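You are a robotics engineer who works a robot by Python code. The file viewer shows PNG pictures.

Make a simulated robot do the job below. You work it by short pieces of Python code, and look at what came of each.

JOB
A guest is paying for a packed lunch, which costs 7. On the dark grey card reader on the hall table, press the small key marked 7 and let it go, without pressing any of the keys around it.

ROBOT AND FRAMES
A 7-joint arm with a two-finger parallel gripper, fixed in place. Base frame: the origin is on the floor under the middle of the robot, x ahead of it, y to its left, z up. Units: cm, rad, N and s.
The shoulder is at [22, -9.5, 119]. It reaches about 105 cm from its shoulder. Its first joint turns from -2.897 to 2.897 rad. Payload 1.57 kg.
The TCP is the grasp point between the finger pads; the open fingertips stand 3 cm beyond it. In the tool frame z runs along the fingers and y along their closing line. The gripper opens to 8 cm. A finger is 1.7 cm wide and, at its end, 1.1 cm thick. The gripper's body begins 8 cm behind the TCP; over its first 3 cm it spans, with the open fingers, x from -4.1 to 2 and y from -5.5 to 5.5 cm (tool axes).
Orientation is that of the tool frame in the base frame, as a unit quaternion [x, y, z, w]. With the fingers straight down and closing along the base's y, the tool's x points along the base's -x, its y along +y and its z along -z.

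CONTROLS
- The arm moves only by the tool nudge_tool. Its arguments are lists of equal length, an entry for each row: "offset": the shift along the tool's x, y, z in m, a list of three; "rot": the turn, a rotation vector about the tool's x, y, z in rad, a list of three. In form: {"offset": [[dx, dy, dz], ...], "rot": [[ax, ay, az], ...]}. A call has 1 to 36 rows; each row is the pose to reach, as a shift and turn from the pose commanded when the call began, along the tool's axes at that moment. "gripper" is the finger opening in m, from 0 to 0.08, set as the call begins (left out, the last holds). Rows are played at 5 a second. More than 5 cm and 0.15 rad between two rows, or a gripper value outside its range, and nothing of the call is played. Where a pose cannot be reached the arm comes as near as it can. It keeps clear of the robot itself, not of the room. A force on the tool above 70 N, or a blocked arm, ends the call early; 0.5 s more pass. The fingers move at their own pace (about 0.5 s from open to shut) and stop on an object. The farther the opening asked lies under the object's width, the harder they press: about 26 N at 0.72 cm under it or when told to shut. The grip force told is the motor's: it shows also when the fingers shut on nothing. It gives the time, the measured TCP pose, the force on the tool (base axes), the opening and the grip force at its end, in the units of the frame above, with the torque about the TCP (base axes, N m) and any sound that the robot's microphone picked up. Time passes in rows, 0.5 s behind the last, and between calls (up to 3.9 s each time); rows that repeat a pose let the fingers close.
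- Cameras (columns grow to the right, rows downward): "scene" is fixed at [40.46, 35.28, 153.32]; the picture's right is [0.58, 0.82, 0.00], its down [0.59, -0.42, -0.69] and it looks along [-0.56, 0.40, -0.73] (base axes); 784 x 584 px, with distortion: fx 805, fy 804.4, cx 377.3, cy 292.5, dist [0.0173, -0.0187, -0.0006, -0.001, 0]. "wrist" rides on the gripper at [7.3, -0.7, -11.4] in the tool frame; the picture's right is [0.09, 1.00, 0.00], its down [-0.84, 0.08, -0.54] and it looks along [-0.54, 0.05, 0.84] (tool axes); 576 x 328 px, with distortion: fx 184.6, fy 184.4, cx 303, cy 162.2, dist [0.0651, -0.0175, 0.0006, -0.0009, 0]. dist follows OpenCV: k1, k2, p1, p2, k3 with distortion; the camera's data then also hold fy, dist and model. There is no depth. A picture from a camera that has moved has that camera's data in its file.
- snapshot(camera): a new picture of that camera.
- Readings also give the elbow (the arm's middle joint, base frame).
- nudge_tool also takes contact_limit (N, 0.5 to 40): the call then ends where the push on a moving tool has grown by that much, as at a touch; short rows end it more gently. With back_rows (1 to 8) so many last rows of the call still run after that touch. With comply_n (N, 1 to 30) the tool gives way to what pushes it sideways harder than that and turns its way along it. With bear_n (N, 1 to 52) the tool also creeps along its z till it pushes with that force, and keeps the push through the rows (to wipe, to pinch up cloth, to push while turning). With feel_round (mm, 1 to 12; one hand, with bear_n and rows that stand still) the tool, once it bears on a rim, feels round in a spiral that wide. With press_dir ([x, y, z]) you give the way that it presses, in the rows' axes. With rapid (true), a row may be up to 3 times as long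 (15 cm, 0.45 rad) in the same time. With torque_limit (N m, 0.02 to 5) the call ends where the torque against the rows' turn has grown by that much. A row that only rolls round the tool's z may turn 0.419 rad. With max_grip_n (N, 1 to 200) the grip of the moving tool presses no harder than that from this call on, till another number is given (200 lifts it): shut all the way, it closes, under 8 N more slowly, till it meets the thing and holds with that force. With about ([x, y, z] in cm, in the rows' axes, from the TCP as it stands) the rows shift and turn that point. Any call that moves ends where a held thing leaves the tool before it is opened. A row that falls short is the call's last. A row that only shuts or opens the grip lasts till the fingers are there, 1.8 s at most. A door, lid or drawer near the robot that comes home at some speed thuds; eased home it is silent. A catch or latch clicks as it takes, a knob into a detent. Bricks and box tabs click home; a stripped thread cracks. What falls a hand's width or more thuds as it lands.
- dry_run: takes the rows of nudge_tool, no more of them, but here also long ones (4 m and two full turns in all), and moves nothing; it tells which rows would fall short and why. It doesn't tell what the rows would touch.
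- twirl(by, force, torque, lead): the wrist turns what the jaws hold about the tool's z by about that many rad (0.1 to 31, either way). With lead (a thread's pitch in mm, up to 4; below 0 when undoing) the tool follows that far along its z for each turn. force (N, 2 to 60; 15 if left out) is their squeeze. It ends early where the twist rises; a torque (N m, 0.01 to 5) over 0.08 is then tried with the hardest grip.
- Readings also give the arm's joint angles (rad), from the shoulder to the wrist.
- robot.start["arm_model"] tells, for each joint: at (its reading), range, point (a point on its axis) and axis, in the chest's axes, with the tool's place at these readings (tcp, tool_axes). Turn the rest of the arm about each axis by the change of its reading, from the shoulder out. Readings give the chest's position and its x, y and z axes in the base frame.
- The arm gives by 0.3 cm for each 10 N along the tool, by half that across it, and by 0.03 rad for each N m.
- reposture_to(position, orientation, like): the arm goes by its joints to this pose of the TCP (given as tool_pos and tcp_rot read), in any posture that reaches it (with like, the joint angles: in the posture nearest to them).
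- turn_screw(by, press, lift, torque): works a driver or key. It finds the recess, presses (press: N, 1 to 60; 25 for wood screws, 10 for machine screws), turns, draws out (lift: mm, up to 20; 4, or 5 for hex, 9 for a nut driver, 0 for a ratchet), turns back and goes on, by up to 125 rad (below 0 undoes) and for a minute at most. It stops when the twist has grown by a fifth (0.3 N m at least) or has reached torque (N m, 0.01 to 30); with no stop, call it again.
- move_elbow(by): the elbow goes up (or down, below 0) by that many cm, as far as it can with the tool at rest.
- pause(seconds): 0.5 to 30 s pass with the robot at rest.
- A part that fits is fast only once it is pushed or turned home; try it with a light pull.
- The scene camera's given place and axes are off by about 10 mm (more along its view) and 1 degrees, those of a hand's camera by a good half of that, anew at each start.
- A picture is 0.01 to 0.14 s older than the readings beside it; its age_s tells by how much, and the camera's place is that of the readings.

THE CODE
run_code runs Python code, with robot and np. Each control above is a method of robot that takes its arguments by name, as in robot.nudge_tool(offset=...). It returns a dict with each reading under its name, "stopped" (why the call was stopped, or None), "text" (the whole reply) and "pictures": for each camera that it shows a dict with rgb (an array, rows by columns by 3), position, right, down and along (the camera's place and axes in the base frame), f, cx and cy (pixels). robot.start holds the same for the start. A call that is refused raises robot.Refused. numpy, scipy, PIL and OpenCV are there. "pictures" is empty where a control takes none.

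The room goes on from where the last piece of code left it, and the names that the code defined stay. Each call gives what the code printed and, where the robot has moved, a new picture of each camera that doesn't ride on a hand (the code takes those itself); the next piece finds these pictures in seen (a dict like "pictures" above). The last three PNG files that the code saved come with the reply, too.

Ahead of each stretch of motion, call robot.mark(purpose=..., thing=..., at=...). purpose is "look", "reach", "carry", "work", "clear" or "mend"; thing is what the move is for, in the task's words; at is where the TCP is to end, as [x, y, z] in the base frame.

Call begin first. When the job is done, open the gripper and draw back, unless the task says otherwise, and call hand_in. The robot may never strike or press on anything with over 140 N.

Request:
begin()

```text
The code runs in /workdir/runs/start0.
t: 0.0
tool_pos: [5.61, 41.95, 105.15]
tcp_rot: [0.0, 1.0, 0.0, 0.0]
wrist_force: [0.3, -0.6, 0.7]
wrist_torque: [-0.02, 0.0, -0.03]
opening: 8.02
finger_force: 0.1
joint angles: [-1.881, 0.536, -0.002, 1.894, -0.215, 0.827, 1.662]
elbow: [13.89, 15.18, 154.31]
chest position: [22.1, 0.06, 118.9]
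chest axes: [[1.0, 0.0, -0.0005], [0.0, 1.0, -0.0006], [0.0005, 0.0006, 1.0]]
at 0 s; pictures: scene
```

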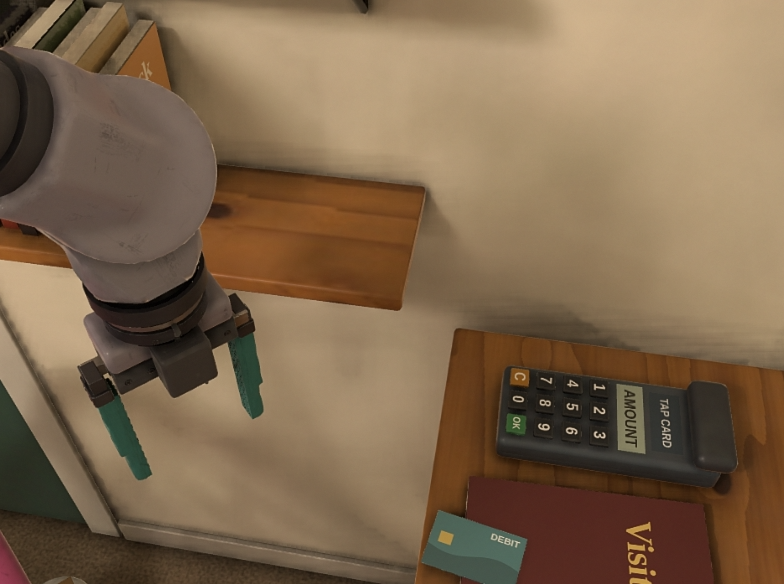

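```python
from PIL import Image
import cv2
print({k:v for k,v in robot.start.items() if k not in('pictures',)})
s=robot.snapshot(camera='scene'); w=robot.snapshot(camera='wrist')
S0=s['pictures']['scene']; W0=w['pictures']['wrist']
for p in (S0,W0): print({k:v for k,v in p.items() if k!='rgb'})
Image.fromarray(W0['rgb']).resize((1728,984),Image.LANCZOS).save('w0.png')
Image.fromarray(S0['rgb'][320:520,460:770]).resize((1550,1000),Image.LANCZOS).save('s0.png')
```

```text
{'stopped': None, 'text': 't: 0.0\ntool_pos: [5.61, 41.95, 105.15]\ntcp_rot: [0.0, 1.0, 0.0, 0.0]\nwrist_force: [0.3, -0.6, 0.7]\nwrist_torque: [-0.02, 0.0, -0.03]\nopening: 8.02\nfinger_force: 0.1\njoint angles: [-1.881, 0.536, -0.002, 1.894, -0.215, 0.827, 1.662]\nelbow: [13.89, 15.18, 154.31]\nchest position: [22.1, 0.06, 118.9]\nchest axes: [[1.0, 0.0, -0.0005], [0.0, 1.0, -0.0006], [0.0005, 0.0006, 1.0]]', 't': 0.0, 'tool_pos': [5.61, 41.95, 105.15], 'tcp_rot': [0.0, 1.0, 0.0, 0.0], 'wrist_force': [0.3, -0.6, 0.7], 'wrist_torque': [-0.02, 0.0, -0.03], 'opening': 8.02, 'finger_force': 0.1, 'joint angles': [-1.881, 0.536, -0.002, 1.894, -0.215, 0.827, 1.662], 'elbow': [13.89, 15.18, 154.31], 'chest position': [22.1, 0.06, 118.9], 'chest axes': [[1.0, 0.0, -0.0005], [0.0, 1.0, -0.0006], [0.0005, 0.0006, 1.0]], 'arm_model': {'at': [-1.88059, 0.53599, -0.00244, 1.89455, -0.21433, 0.82764, 1.66086], 'range': [[-2.86234, 2.86234], [-1.46608, 2.05949], [-2.56563, 2.56563], [0.03491, 2.56563], [-2.86234, 2.86234], [-2.86234, 2.86234], [-3.00197, 3.00197]], 'point': [[-0.05, -9.56, -14.95], [-0.06, -9.57, 0.05], [-2.09, -3.23, 11.27], [-7.89, 14.87, 35.36], [-11.25, 25.48, 28.67], [-16.4, 41.8, 8.82], [-16.4, 41.8, 1.82]], 'axis': [[0.0005, 0.0006, -1.0], [-0.9524, -0.3049, -0.0006], [-0.1561, 0.4858, 0.86],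 [-0.953, -0.3029, -0.0019], [-0.1964, 0.6228, -0.7574], [-0.8622, -0.0777, -0.5006], [0.0005, 0.0004, -1.0]], 'slides': [False, False, False, False, False, False, False], 'tcp': [-16.39, 41.81, -13.68], 'tool_axes': [[-1.0, 0.0, -0.0005], [0.0, 1.0, 0.0004], [0.0005, 0.0004, -1.0]]}}
{'position': array([ 40.46,  35.28, 153.32]), 'right': array([0.578, 0.816, 0.   ]), 'down': array([ 0.5933, -0.4202, -0.6866]), 'along': array([-0.5603,  0.3969, -0.727 ]), 'f': 805.0, 'cx': 377.3, 'cy': 292.5, 'fy': 804.4, 'dist': array([ 0.0173, -0.0187, -0.0006, -0.001 ,  0.    ]), 'model': 'radial', 'age_s': 0.067}
{'position': array([ -1.41,  41.24, 116.51]), 'right': array([-0.0922,  0.9958, -0.001 ]), 'down': array([0.8364, 0.078 , 0.5425]), 'along': array([ 0.5402,  0.0492, -0.84  ]), 'f': 184.6, 'cx': 303.0, 'cy': 162.2, 'fy': 184.4, 'dist': array([ 0.0651, -0.0175,  0.0006, -0.0009,  0.    ]), 'model': 'radial', 'age_s': 0.079}
at 0 s; pictures: w0.png, s0.png
```

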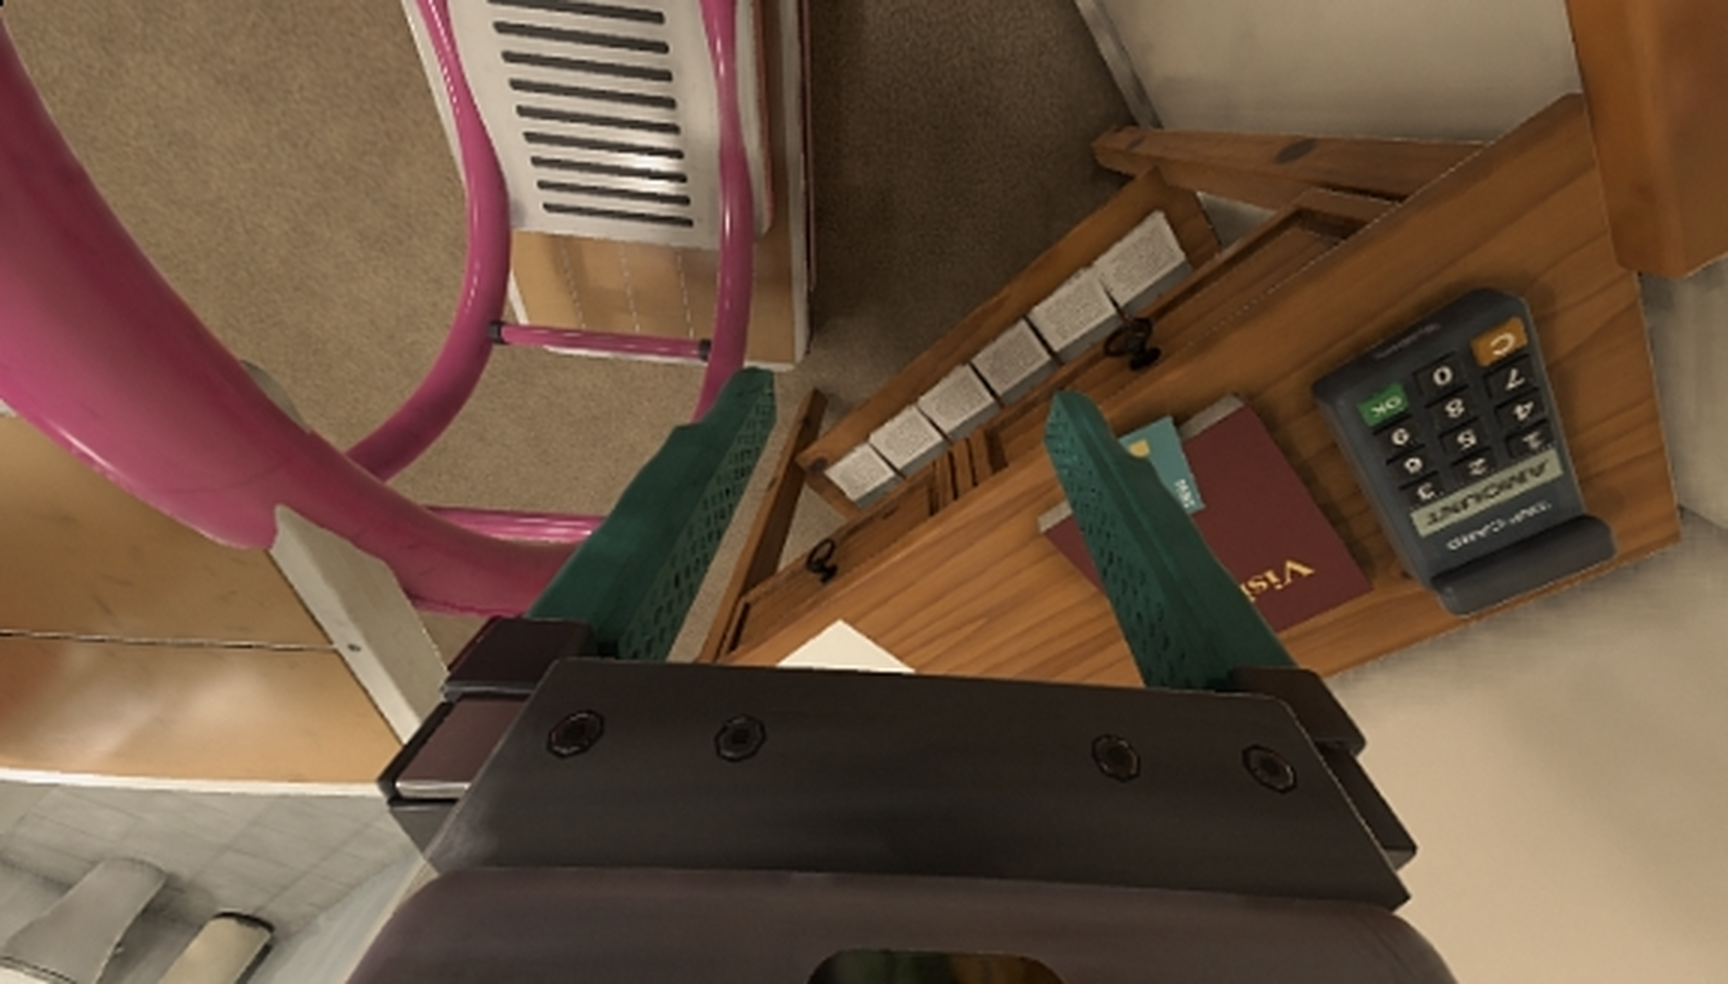

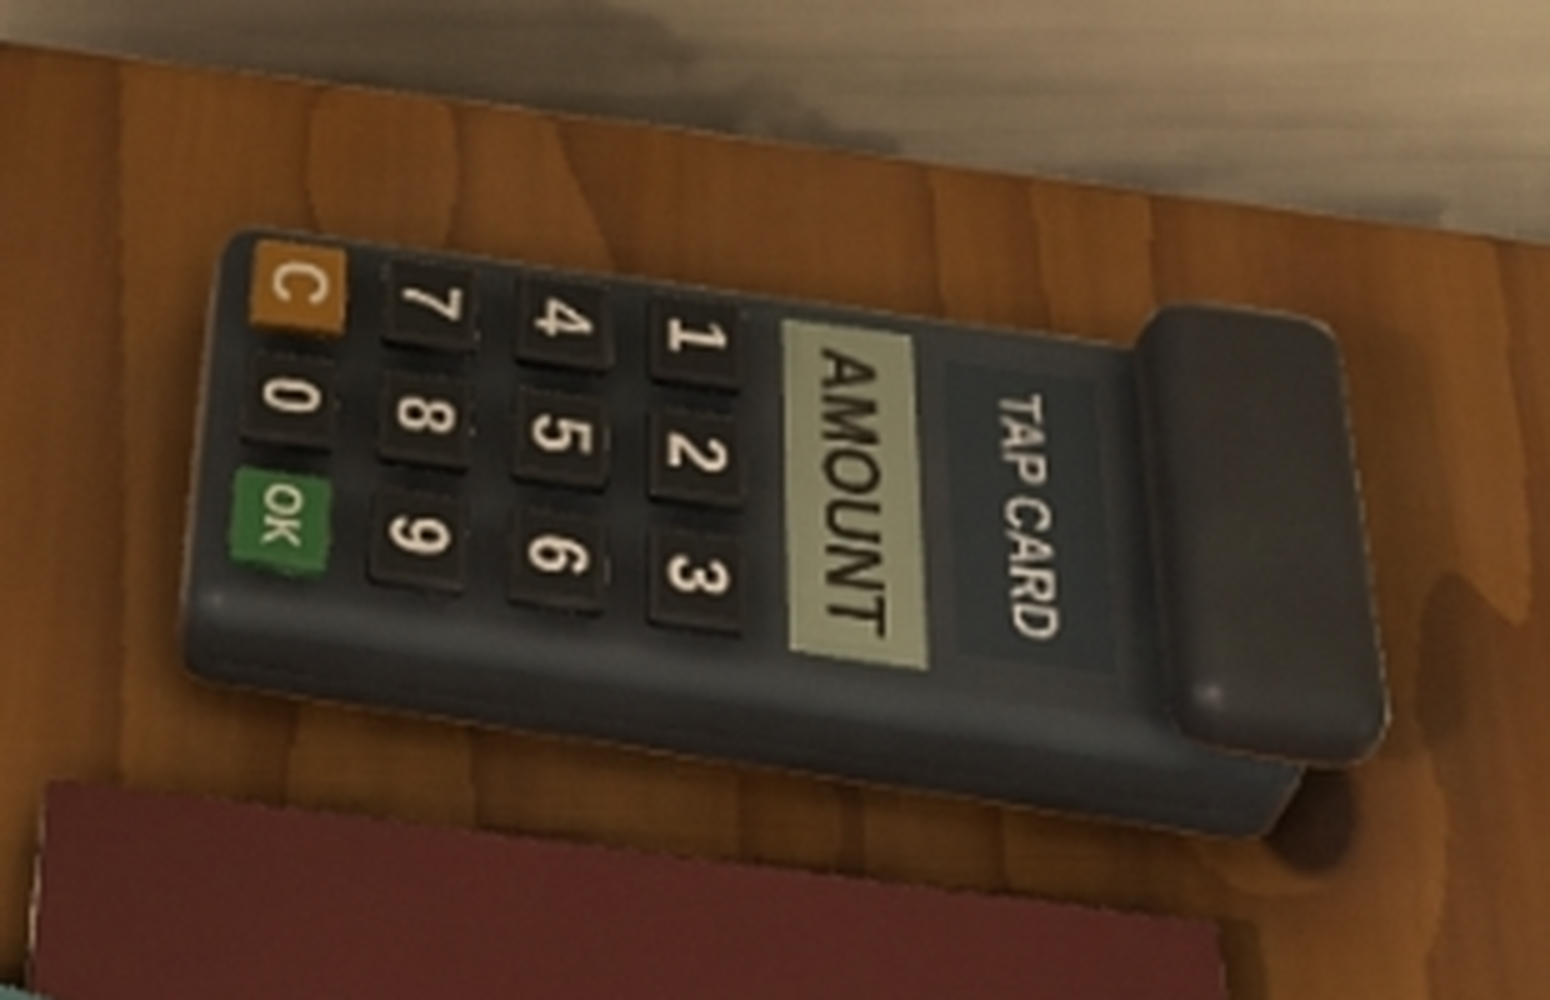

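```python
def Kof(p): return np.array([[p['f'],0,p['cx']],[0,p['fy'],p['cy']],[0,0,1.]])
def Rof(p): return np.array([p['right'],p['down'],p['along']]).T
def ray(p,uv):
    n=cv2.undistortPointsIter(np.array([[uv]],float),Kof(p),np.array(p['dist']),None,None,(3,50,1e-9))[0,0]
    d=Rof(p)@np.array([n[0],n[1],1]); return np.array(p['position'],float),d/np.linalg.norm(d)
def proj(p,X):
    X=np.atleast_2d(np.array(X,float)); c=(X-p['position'])@Rof(p)
    return cv2.projectPoints(c,np.zeros(3),np.zeros(3),Kof(p),np.array(p['dist']))[0][:,0]
def tri(*obs):
    A=np.zeros((3,3));b=np.zeros(3);rs=[ray(p,uv) for p,uv in obs]
    for o,d in rs:
        M=np.eye(3)-np.outer(d,d);A+=M;b+=M@o
    X=np.linalg.solve(A,b)
    return X,[np.linalg.norm(np.cross(X-o,d)) for o,d in rs]
def crop(p,x0,y0,x1,y1,k,name):
    Image.fromarray(p['rgb'][y0:y1,x0:x1]).resize(((x1-x0)*k,(y1-y0)*k),Image.BICUBIC).save(name)
sk={'C':(300,284),'7':(432,303),'4':(563,318),'1':(696,335),'0':(291,396),'8':(426,415),'5':(562,435),'2':(696,455),'OK':(281,516),'9':(420,536),'6':(558,555),'3':(698,577)}
sk={k:((u+.5)/5-.5+460,(v+.5)/5-.5+320) for k,(u,v) in sk.items()}
wk={'C':(1500,343),'7':(1512,378),'4':(1521,411),'1':(1531,441),'0':(1442,375),'8':(1454,408),'5':(1465,440),'2':(1476,467),'OK':(1385,407),'9':(1399,437),'6':(1413,465),'3':(1426,491)}
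wk={k:((u+.5)/3-.5,(v+.5)/3-.5) for k,(u,v) in wk.items()}
for k in sk:
    X,e=tri((S0,sk[k]),(W0,wk[k])); print(k,X.round(2),np.round(e,2))
print('table corner',tri((S0,(456,328)),(W0,(1580/3,94/3))))
print('shelf corner',tri((S0,(402,305)),(W0,(1680/3,275/3))))
print('shelf corner low',tri((S0,(401,310)),(W0,(1620/3,266/3))))
print('book corner',tri((S0,(470,476)),(W0,(1248/3,403/3))))
print('tip R',tri((S0,(256,416)),(W0,(1070/3,395/3))))
print('tip L',tri((S0,(143,478)),(W0,(755/3,370/3))))
crop(W0,420,70,576,220,7,'w0.png')
crop(S0,60,280,300,500,5,'s0.png')
```

```text
C [ 6.41 77.86 83.36] [0.93 0.93]
7 [ 8.42 79.87 83.41] [0.87 0.87]
4 [10.42 81.76 83.54] [0.9 0.9]
1 [12.38 83.76 83.56] [0.88 0.88]
0 [ 8.55 75.59 83.55] [0.92 0.92]
8 [10.57 77.56 83.59] [0.9 0.9]
5 [12.62 79.47 83.71] [0.88 0.88]
2 [14.54 81.47 83.62] [0.85 0.85]
OK [10.78 73.19 83.84] [0.93 0.93]
9 [12.75 75.23 83.79] [0.91 0.91]
6 [14.69 77.25 83.78] [0.87 0.87]
3 [16.65 79.3  83.68] [0.82 0.82]
table corner (array([-6.18384503, 79.69680821, 77.59563421]), [np.float64(1.3510964813079551), np.float64(1.3510964813079762)])
shelf corner (array([ 0.52103218, 66.30597539, 97.48412635]), [np.float64(0.44434663192986673), np.float64(0.444346631929881)])
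shelf corner low (array([ 0.43767845, 66.15158861, 96.28019155]), [np.float64(0.8138800271072909), np.float64(0.813880027107305)])
book corner (array([12.00644038, 66.09634379, 82.10536543]), [np.float64(0.9715710690592084), np.float64(0.9715710690592133)])
tip R (array([  5.20664028,  47.79973786, 100.21616985]), [np.float64(0.8325902669563597), np.float64(0.8325902669563492)])
tip L (array([  5.15884946,  38.18317131, 100.99631741]), [np.float64(0.8947990647339377), np.float64(0.8947990647339268)])
at 0 s; pictures: w0.png, s0.png
```

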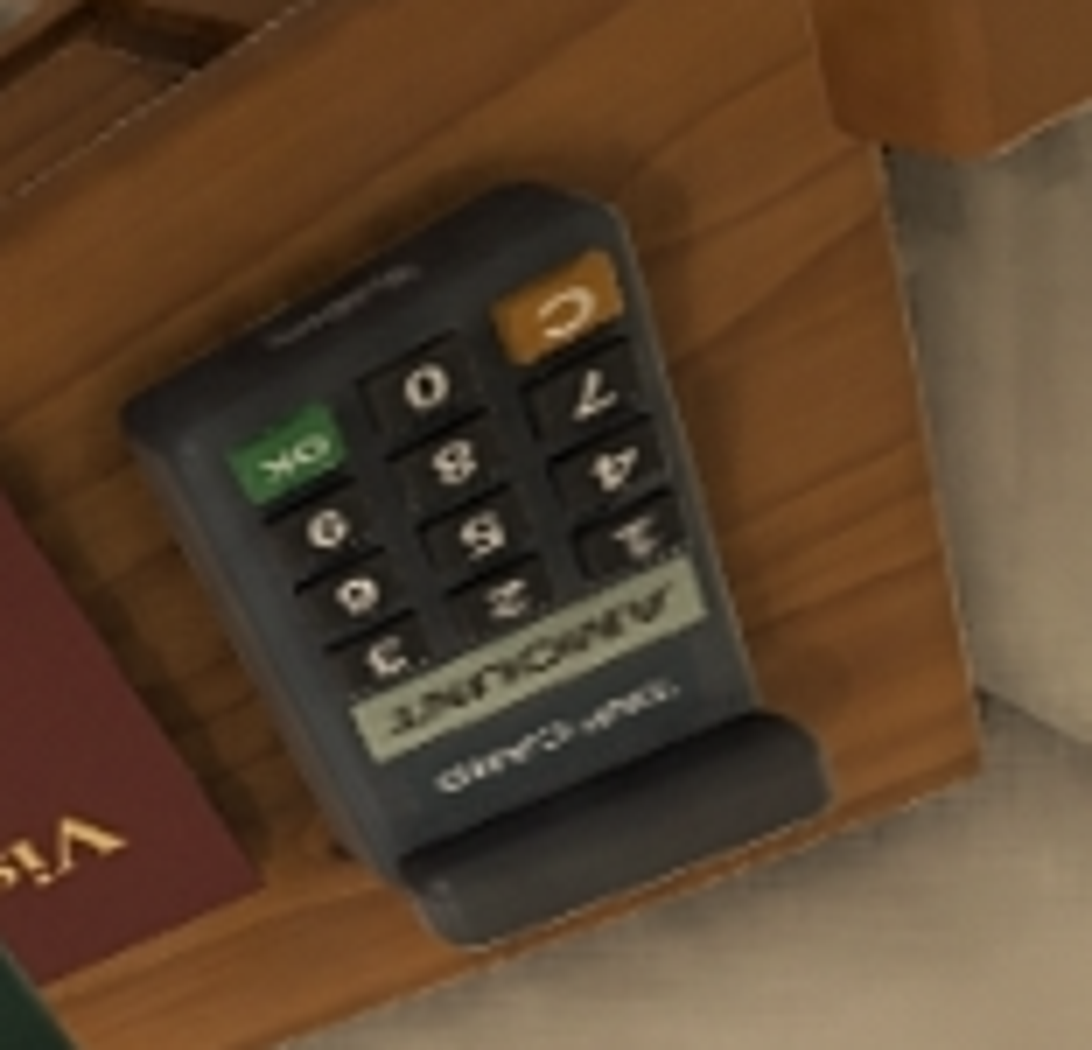

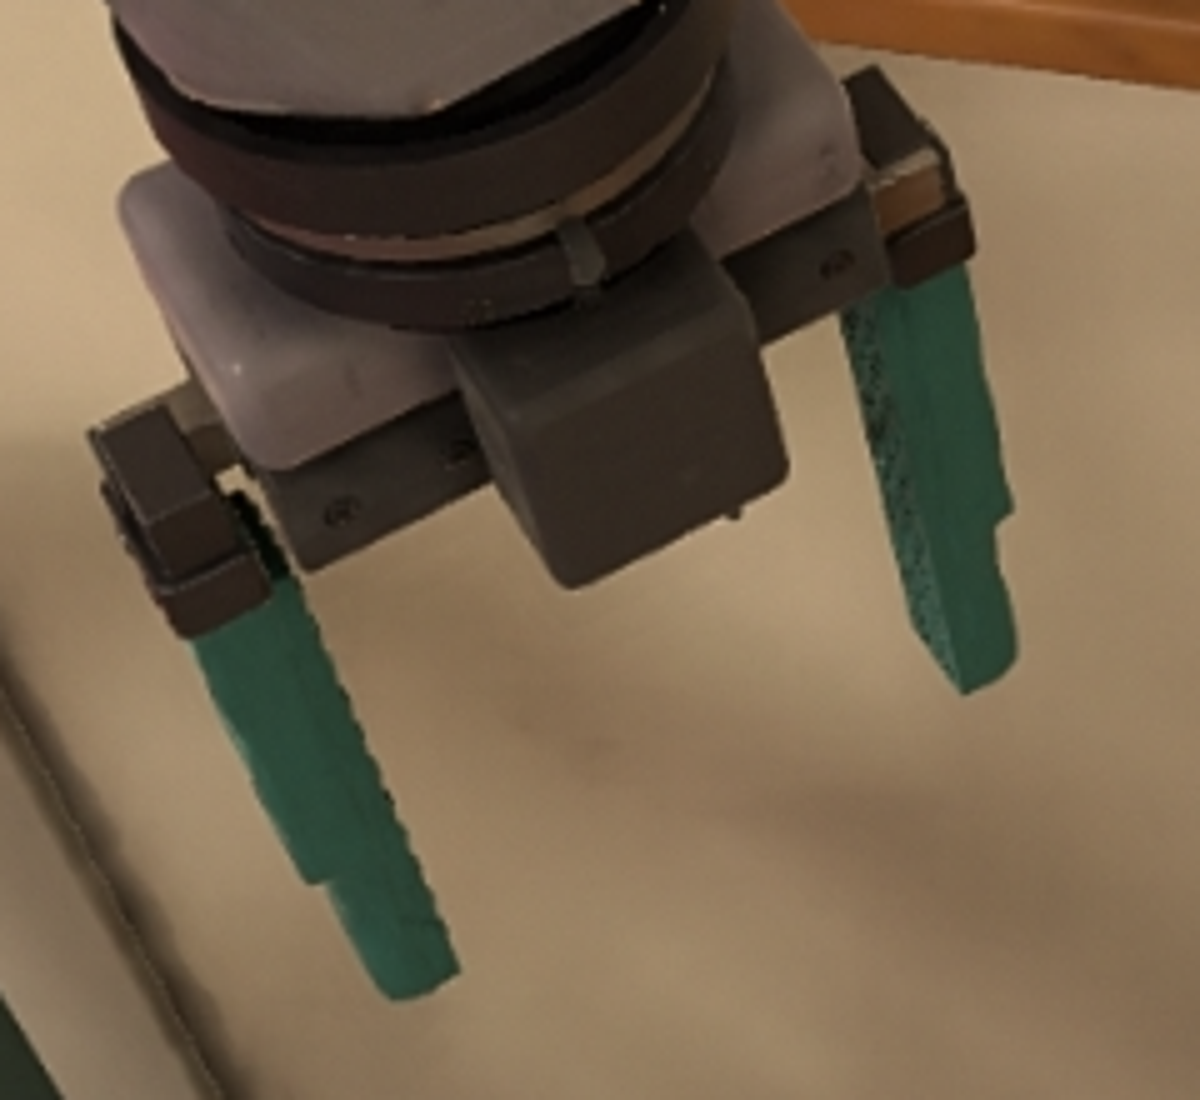

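```python
from scipy.spatial.transform import Rotation as Rot
T0=np.array(robot.start['tool_pos']);R0=Rot.from_quat(robot.start['tcp_rot']).as_matrix()
def overlay(p,pts,x0,y0,x1,y1,k,name,gain=1.0):
    im=np.array(Image.fromarray(np.clip(p['rgb'][y0:y1,x0:x1]*float(gain),0,255).astype(np.uint8)).resize(((x1-x0)*k,(y1-y0)*k),Image.BICUBIC))
    if len(pts):
      for u,v in proj(p,pts):
        cv2.circle(im,(int(round((u+.5-x0)*k-.5)),int(round((v+.5-y0)*k-.5))),3,(255,0,0),-1)
    Image.fromarray(im).save(name)
tp=np.array([[x,y,z] for x in(-.85,.85) for y in (-5.11,-4.01,4.01,5.11) for z in (3,0)])
overlay(W0,T0+tp@R0.T,170,105,440,240,6,'w0.png',1.5)
overlay(S0,T0+tp@R0.T,60,280,300,500,5,'s0.png',1.2)
def onz(p,uv,z):
    o,d=ray(p,uv);return o+d*(z-o[2])/d[2]
for n,uv,z in [('shelf back',(218,163),98),('shelf back',(426,187),98),('shelf front',(402,305),98),('shelf front',(0,256),98),('table',(456,328),80),('table',(783,371),80),('table front',(416,583),80),('skirt',(125,540),0),('skirt',(380,580),0)]:
    X=onz(S0,uv,z);print(n,X.round(1),'n',((X[1]-X[0])/2**.5).round(1),'t',((X[1]+X[0])/2**.5).round(1))
print((79.87-8.42)/2**.5,(79.87+8.42)/2**.5)
Image.fromarray(S0['rgb']).resize((1568,1168),Image.LANCZOS).save('sfull.png')
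```

```text
shelf back [-28.6  62.5  98. ] n 64.4 t 24.0
shelf back [-11.9  78.8  98. ] n 64.2 t 47.3
shelf front [ 0.5 66.4 98. ] n 46.6 t 47.3
shelf front [-27.6  38.1  98. ] n 46.5 t 7.4
table [-5.8 79.6 80. ] n 60.4 t 52.2
table [ 20.9 106.1  80. ] n 60.2 t 89.8
table front [16.5 56.7 80. ] n 28.4 t 51.8
skirt [-50.9  37.4   0. ] n 62.4 t -9.5
skirt [-14.2  74.7   0. ] n 62.8 t 42.8
50.52277951577882 62.43045771096028
at 0 s; pictures: w0.png, s0.png, sfull.png
```

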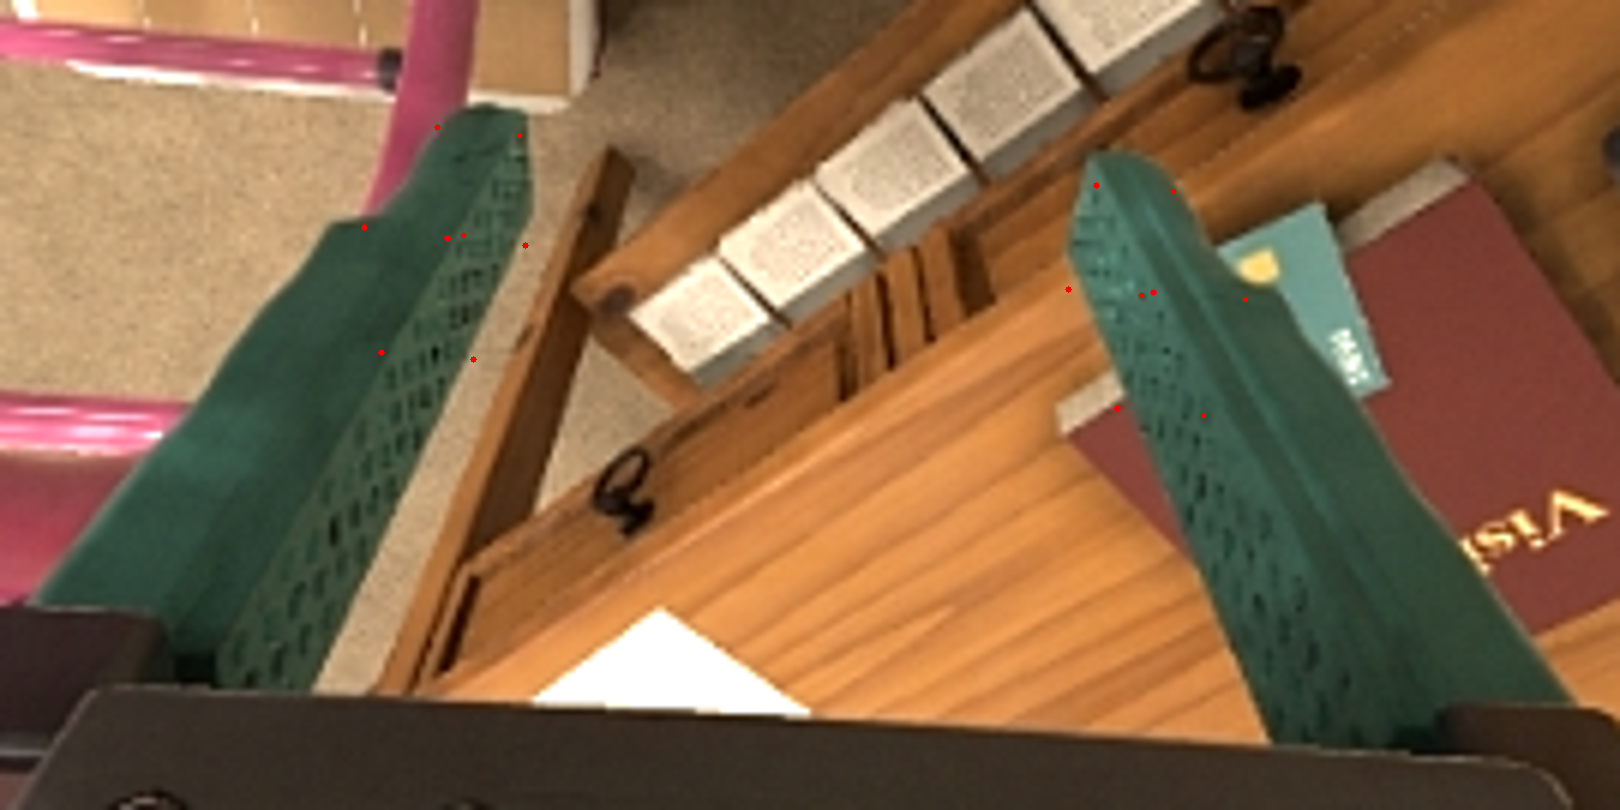

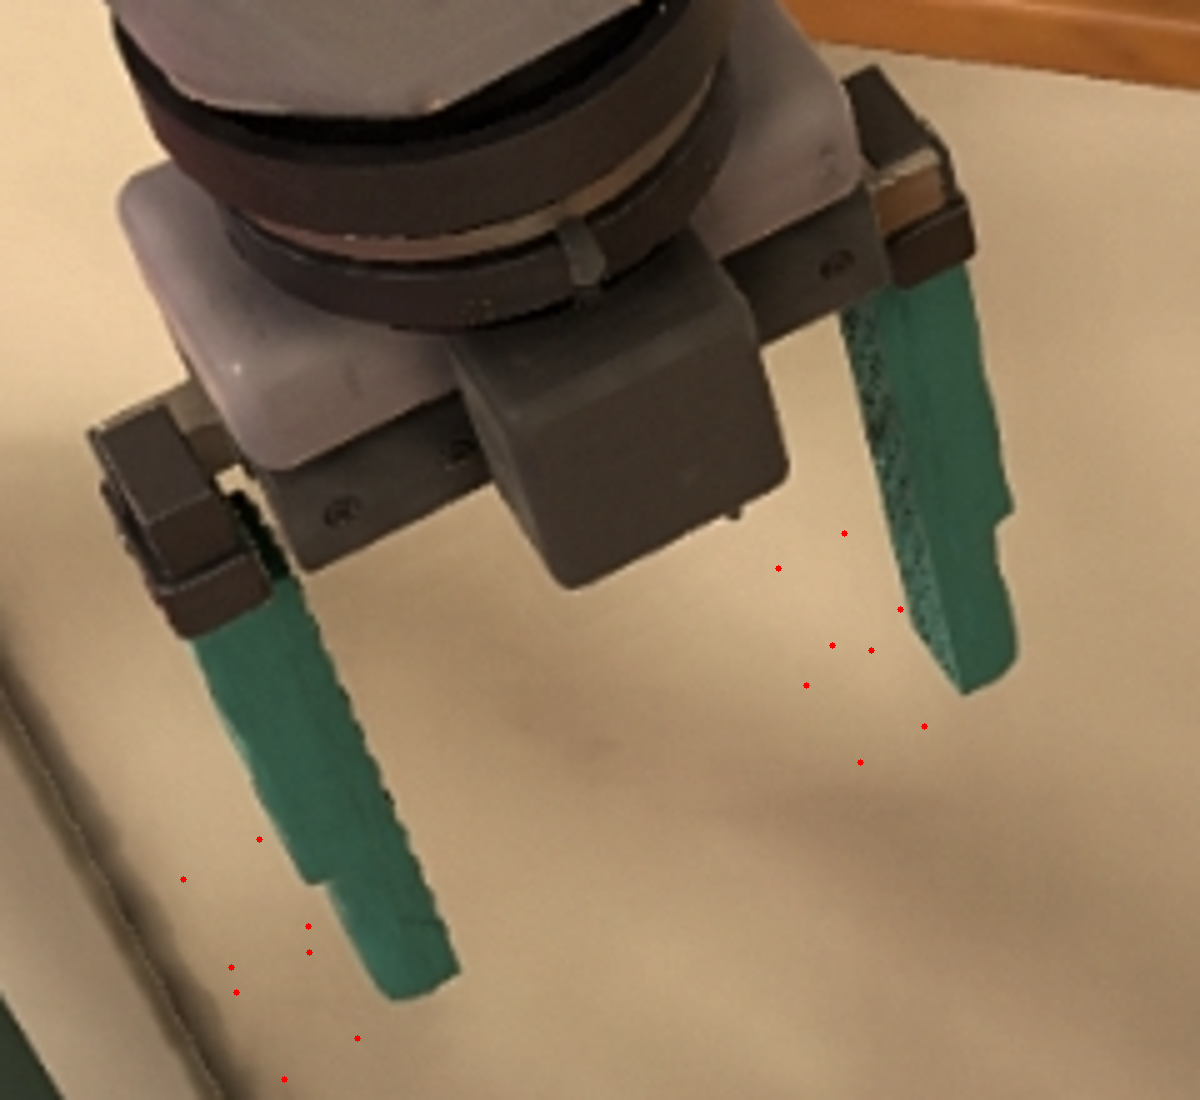

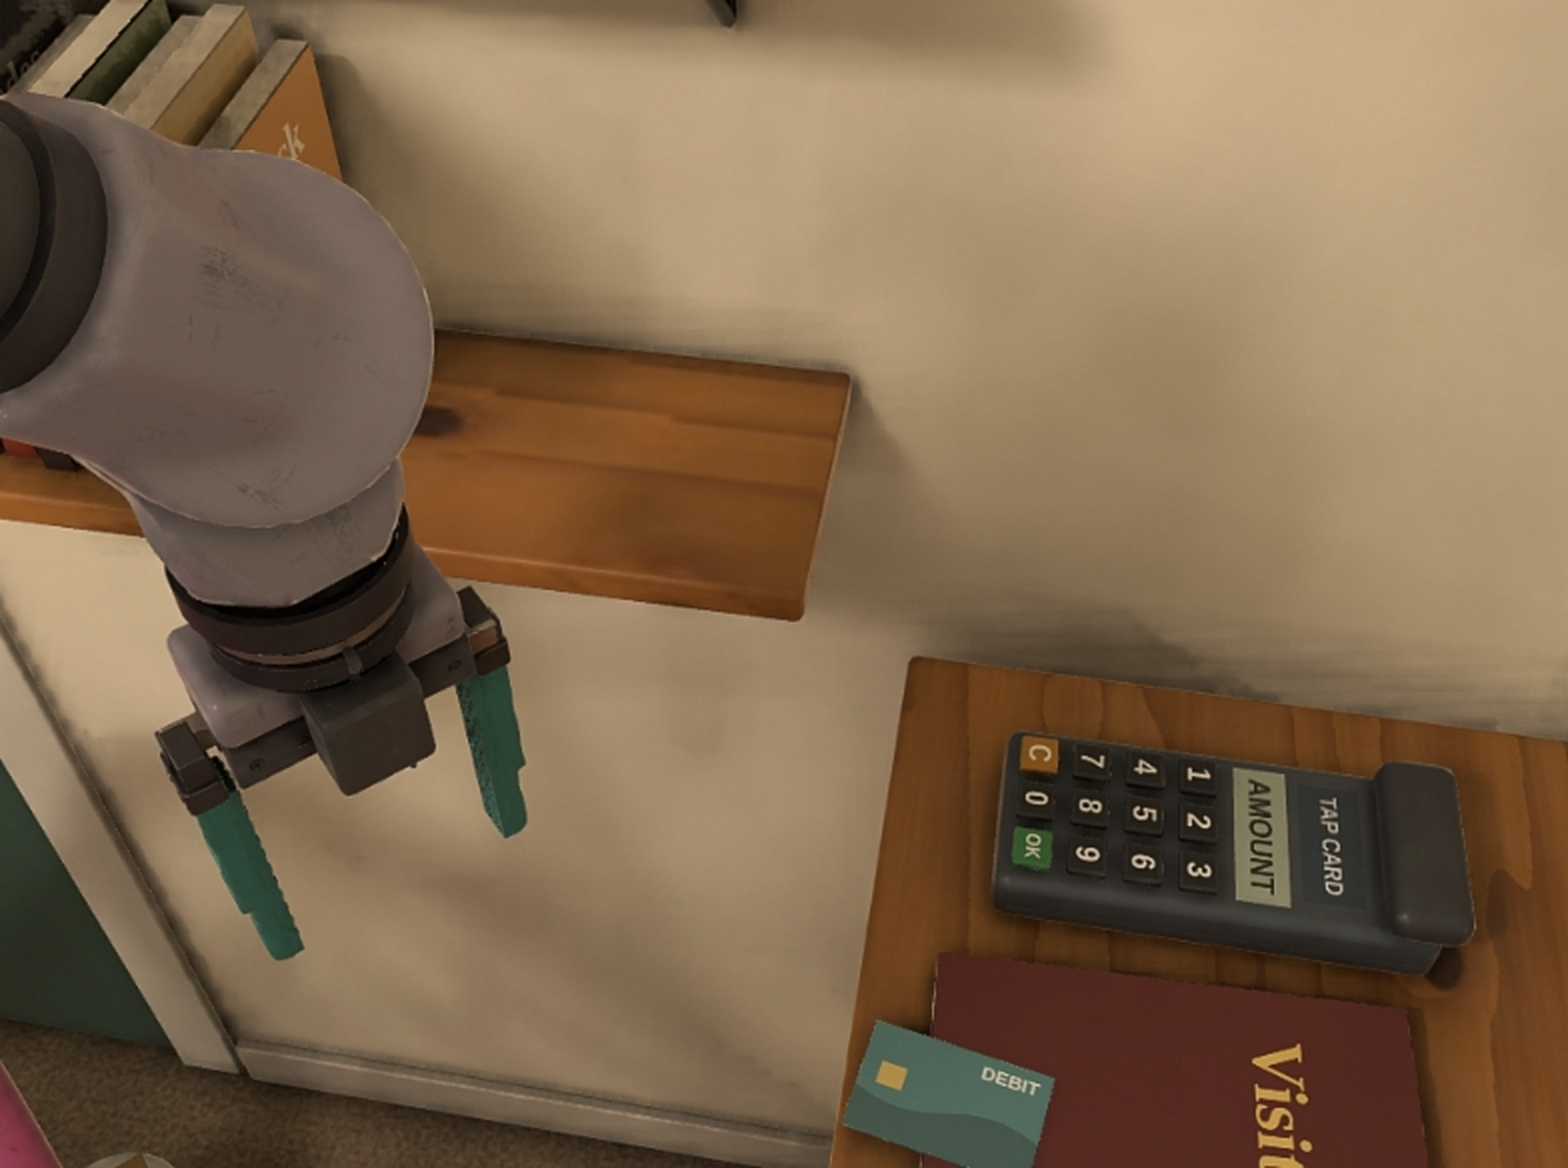

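```python
from scipy.optimize import least_squares
def un(uv,x0,y0,k): return ((uv[0]+.5)/k-.5+x0,(uv[1]+.5)/k-.5+y0)
def adj(p,d):
    R=Rof(p);U,_,Vt=np.linalg.svd(R);R=U@Vt
    q=dict(p);q['position']=np.array(p['position'])+R@d[:3];R2=R@Rot.from_rotvec(d[3:6]).as_matrix()
    q['right'],q['down'],q['along']=R2.T;return q
wk={'C':(567,311),'7':(594,394),'4':(615,468),'1':(638,541),'0':(427,386),'8':(455,462),'5':(482,535),'2':(506,601),'OK':(294,458),'9':(328,528),'6':(357,595),'3':(388,657)}
wk={k:un(v,420,70,7) for k,v in wk.items()}
grid={'C':(-1,0),'7':(0,0),'4':(1,0),'1':(2,0),'0':(-1,1),'8':(0,1),'5':(1,1),'2':(2,1),'OK':(-1,2),'9':(0,2),'6':(1,2),'3':(2,2)}
keyobs=[('s',S0,sk),('w',W0,wk)]
# camera, picture, tcp, R, (sx,y), uv
tipobs=[('s',S0,T0,R0,(-1,4.01),un((964,694),60,280,5)),('s',S0,T0,R0,(1,4.01),un((913,627),60,280,5)),('s',S0,T0,R0,(-1,-4.01),un((460,971),60,280,5)),
('w',W0,T0,R0,(1,-4.01),un((526,111),170,105,6)),('w',W0,T0,R0,(-1,-4.01),un((532,213),170,105,6)),('w',W0,T0,R0,(1,4.01),un((1093,155),170,105,6)),('w',W0,T0,R0,(-1,4.01),un((1068,257),170,105,6))]
free={'shelf':[('s',S0,(401,309)),('w',W0,un((836,126),420,70,7))],
 'book':[('s',S0,un((49,780),460,320,5)),('w',W0,un((1470,176),170,105,6))],
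 'book2':[('s',S0,un((1218,922),460,320,5)),('w',W0,un((265,884),420,70,7))],
 'card':[('s',S0,(438,510)),('w',W0,un((1322,202),170,105,6))],
 'card2':[('s',S0,(527,539)),('w',W0,un((1388,384),170,105,6))],
 'd1':[('s',S0,un((783,319),460,320,5)),('w',W0,un((690,558),420,70,7))],
 'd2':[('s',S0,un((911,337),460,320,5)),('w',W0,un((708,614),420,70,7))],
 'd3':[('s',S0,un((928,669),460,320,5)),('w',W0,un((377,763),420,70,7))],
 'd4':[('s',S0,un((790,649),460,320,5)),('w',W0,un((351,711),420,70,7))]}
def bundle(verbose=True):
    names=list(free)
    X0=[tri(*[(p,uv) for c,p,uv in free[n]])[0] for n in names]
    x0=np.r_[np.zeros(12),8.4,79.9,83.4,0,0,np.pi/4,2.8,3.1,.8,3.0,np.ravel(X0)]
    def res(x):
        D={'s':x[:6],'w':x[6:12]};r=[x[:3]/[.8,.8,1.3],x[3:6]/.015,x[6:9]/.45,x[9:12]/.009,[(x[20]-.82)/.05,(x[21]-3)/.07],x[15:17]/.05]
        Rk=Rot.from_euler('xyz',x[15:18]).as_matrix()
        for c,p,o in keyobs:
            P=np.array([x[12:15]+Rk@[grid[k][0]*x[18],-grid[k][1]*x[19],0] for k in o])
            r.append(((proj(adj(p,D[c]),P)-np.array(list(o.values())))/.5).ravel())
        for c,p,T,R,(sx,y),uv in tipobs:
            r.append((proj(adj(p,D[c]),T+R@[sx*x[20],y,x[21]])[0]-uv)/(1.0 if c=='s' else .7))
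        for i,n in enumerate(names):
            for c,p,uv in free[n]: r.append((proj(adj(p,D[c]),x[22+3*i:25+3*i])[0]-uv)/(2 if n=='shelf' else .6))
        return np.concatenate(r)
    o=least_squares(res,x0,loss='soft_l1',x_scale='jac');x=o.x;sd=np.sqrt(np.diag(np.linalg.inv(o.jac.T@o.jac)))
    if verbose:
        print('cost',o.cost,'n',len(o.fun),'max',np.abs(o.fun).max());print('scene',x[:6].round(3),'wrist',x[6:12].round(3));print('key7',x[12:15].round(2),'+-',sd[12:15].round(2),'rot',np.degrees(x[15:18]).round(1),'pitch',x[18:20].round(2),'tip',x[20:22].round(2))
        for i,n in enumerate(names):print(n,x[22+3*i:25+3*i].round(2))
    return x
x=bundle()
Sa=adj(S0,x[:6]);Wa=adj(W0,x[6:12]);K7=x[12:15]
for uv in [(257,240),(347,250),(345,330),(251,319),(234,464),(331,478),(329,570),(230,556)]:
    X=onz(Sa,un(uv,460,320,5),K7[2]);print(X.round(2),'n',((X[1]-X[0])/2**.5).round(2),'t',((X[1]+X[0])/2**.5).round(2))
print('shelf top corner',tri((Sa,(403,298)),(Wa,un((975,160),420,70,7))))
```

```text
cost 7.745839141300032 n 114 max 2.1216226453822173
scene [-0.575  0.531  0.73  -0.007 -0.019 -0.003] wrist [ 0.003  0.424 -0.25  -0.002 -0.003  0.004]
key7 [ 8.47 76.53 85.82] +- [0.23 0.47 0.48] rot [ 0.4 -0.  45.2] pitch [2.66 2.87] tip [0.8 3. ]
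shelf [ 0.9  63.55 97.92]
book [11.87 63.94 83.91]
book2 [26.48 80.06 83.64]
card [13.06 59.28 84.08]
card2 [19.87 64.13 84.  ]
d1 [12.75 82.32 85.51]
d2 [14.47 84.29 85.28]
d3 [20.13 78.64 85.33]
d4 [18.35 76.77 85.41]
[ 5.24 74.65 85.82] n 49.08 t 56.49
[ 6.51 76.   85.82] n 49.14 t 58.34
[ 8.02 74.6  85.82] n 47.08 t 58.42
[ 6.71 73.22 85.82] n 47.02 t 56.52
[ 9.22 70.61 85.82] n 43.4 t 56.45
[10.57 71.96 85.82] n 43.41 t 58.35
[12.15 70.5  85.82] n 41.26 t 58.44
[10.82 69.14 85.82] n 41.24 t 56.53
shelf top corner (array([ 0.94982109, 63.73310105, 99.45240806]), [np.float64(0.03678328617615649), np.float64(0.036783286176166455)])
at 0 s; pictures: none, as the robot has not moved
```

```python
from scipy.spatial.transform import Slerp
yaw=x[17];tv=np.array([np.cos(yaw),np.sin(yaw),0]);nv=np.array([-np.sin(yaw),np.cos(yaw),0]);up=np.array([0,0,1.])
th=np.radians(27)
zt=nv*np.sin(th)-up*np.cos(th);xt=nv*np.cos(th)+up*np.sin(th);Rp=np.c_[xt,np.cross(zt,xt),zt]
edge=np.array([-.8,0,3.0])
def tcp_for(K,h): return K+up*h-Rp@edge
Tc,Rc=T0.copy(),R0.copy()
def rows(Ps,Rs): return dict(offset=[(Rc.T@(P-Tc)/100).tolist() for P in Ps],rot=[Rot.from_matrix(Rc.T@R).as_rotvec().tolist() for R in Rs])
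def curve(P1,R1,n,ctrl=None):
    u=np.arange(1,n+1)/n;s=u*u*(3-2*u)
    C=(Tc+P1)/2 if ctrl is None else ctrl
    sl=Slerp([0,1],Rot.from_matrix([Rc,R1]))
    return [(1-a)**2*Tc+2*a*(1-a)*C+a*a*P1 for a in s],[sl(a).as_matrix() for a in s]
H=tcp_for(K7,5.0)
Ps,Rs=curve(H,Rp,15,(Tc+H)/2+np.array([5,2,4.]))
for P,R in zip(Ps,Rs):
    cam=P+R@[7.3,-.7,-11.4]
    print(P.round(1),'to shelf corner',np.hypot(P[0]-.9,P[1]-63.6).round(1),'cam',cam.round(1))
print(robot.dry_run(**rows(Ps+[tcp_for(K7,2),tcp_for(K7,-1.5)],Rs+[Rp,Rp]))['text'])
o,d=ray(Sa,(367,12));X=o+d*(61.5-o@nv)/(d@nv);print('bracket',X,X@tv)
```

```text
[  5.8  42.4 105.1] to shelf corner 21.7 cam [ -1.5  41.8 116.5]
[  6.2  43.8 105. ] to shelf corner 20.5 cam [ -0.8  43.3 116.5]
[  6.9  45.9 104.7] to shelf corner 18.7 cam [1.000e-01 4.550e+01 1.164e+02]
[  7.6  48.5 104.3] to shelf corner 16.5 cam [  1.2  48.4 116.3]
[  8.4  51.6 103.8] to shelf corner 14.2 cam [  2.4  51.6 115.9]
[  9.1  54.9 103. ] to shelf corner 11.9 cam [  3.6  55.1 115.4]
[  9.6  58.3 102. ] to shelf corner 10.2 cam [  4.7  58.7 114.7]
[  9.9  61.7 100.9] to shelf corner 9.2 cam [  5.6  62.2 113.8]
[10.  65.  99.7] to shelf corner 9.2 cam [  6.4  65.6 112.7]
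[10.  68.  98.3] to shelf corner 10.1 cam [  6.9  68.6 111.5]
[ 9.8 70.7 97. ] to shelf corner 11.4 cam [  7.2  71.3 110.3]
[ 9.5 72.9 95.8] to shelf corner 12.7 cam [  7.4  73.5 109.2]
[ 9.2 74.6 94.8] to shelf corner 13.8 cam [  7.5  75.1 108.2]
[ 9.  75.7 94.1] to shelf corner 14.6 cam [  7.5  76.1 107.6]
[ 8.9 76.1 93.9] to shelf corner 14.8 cam [  7.5  76.5 107.3]
every row is in reach
bracket [-15.68681488  71.5175232  117.16374353] 39.73137658320208
at 0 s; pictures: scene
```

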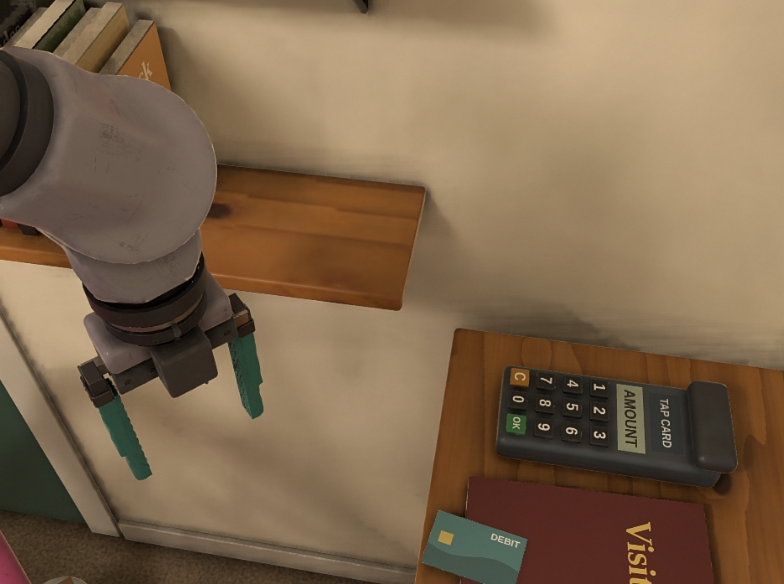

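```python
H=tcp_for(K7,0)-5.5*zt
Ps,Rs=curve(H,Rp,15,(Tc+H)/2+np.array([4,2,4.]))
robot.mark(purpose='reach',thing='key marked 7 on the card reader',at=H.tolist())
r1=robot.nudge_tool(**rows(Ps,Rs),gripper=0.0)
Tc,Rc=H.copy(),Rp.copy()
print(r1['text'],r1['stopped'],H,Rot.from_matrix(Rp).as_quat())
w=robot.snapshot(camera='wrist');W1=w['pictures']['wrist'];S1=robot.snapshot(camera='scene')['pictures']['scene']
print(w['text']);print({k:v for k,v in W1.items() if k!='rgb'})
def keypts(x):
    Rk=Rot.from_euler('xyz',x[15:18]).as_matrix()
    return np.array([x[12:15]+Rk@[g[0]*x[18],-g[1]*x[19],0] for g in grid.values()])
overlay(adj(W1,x[6:12]),keypts(x),0,0,576,328,3,'w1.png')
overlay(W1,[],250,90,390,210,10,'w1c.png',1.3)
```

```text
t: 4.1
tool_pos: [10.95, 74.23, 94.01]
tcp_rot: [0.371, 0.899, 0.088, -0.214]
wrist_force: [-1.0, 0.1, -0.5]
wrist_torque: [-0.03, -0.04, 0.01]
opening: 0.0
finger_force: 20.3
joint angles: [-1.607, 1.19, 0.037, 0.946, 0.227, 0.813, 1.89]
elbow: [20.56, 32.17, 131.23]
joints allow a turn about the tool's z of: [1.396, -5.411]
chest position: [22.1, 0.18, 119.01]
chest axes: [[1.0, 0.0, -0.0006], [0.0, 1.0, -0.0012], [0.0006, 0.0012, 1.0]] None [10.70699091 74.31587162 93.75757149] [ 0.37026293  0.89911547  0.08889226 -0.21585853]
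taken
{'position': array([  9.67,  74.69, 107.34]), 'right': array([0.644 , 0.7639, 0.0395]), 'down': array([ 0.7576, -0.644 ,  0.106 ]), 'along': array([ 0.1064, -0.0384, -0.9936]), 'f': 184.6, 'cx': 303.0, 'cy': 162.2, 'fy': 184.4, 'dist': array([ 0.0651, -0.0175,  0.0006, -0.0009,  0.    ]), 'model': 'radial', 'age_s': 0.068}
at 4 s; pictures: scene, w1.png, w1c.png
```

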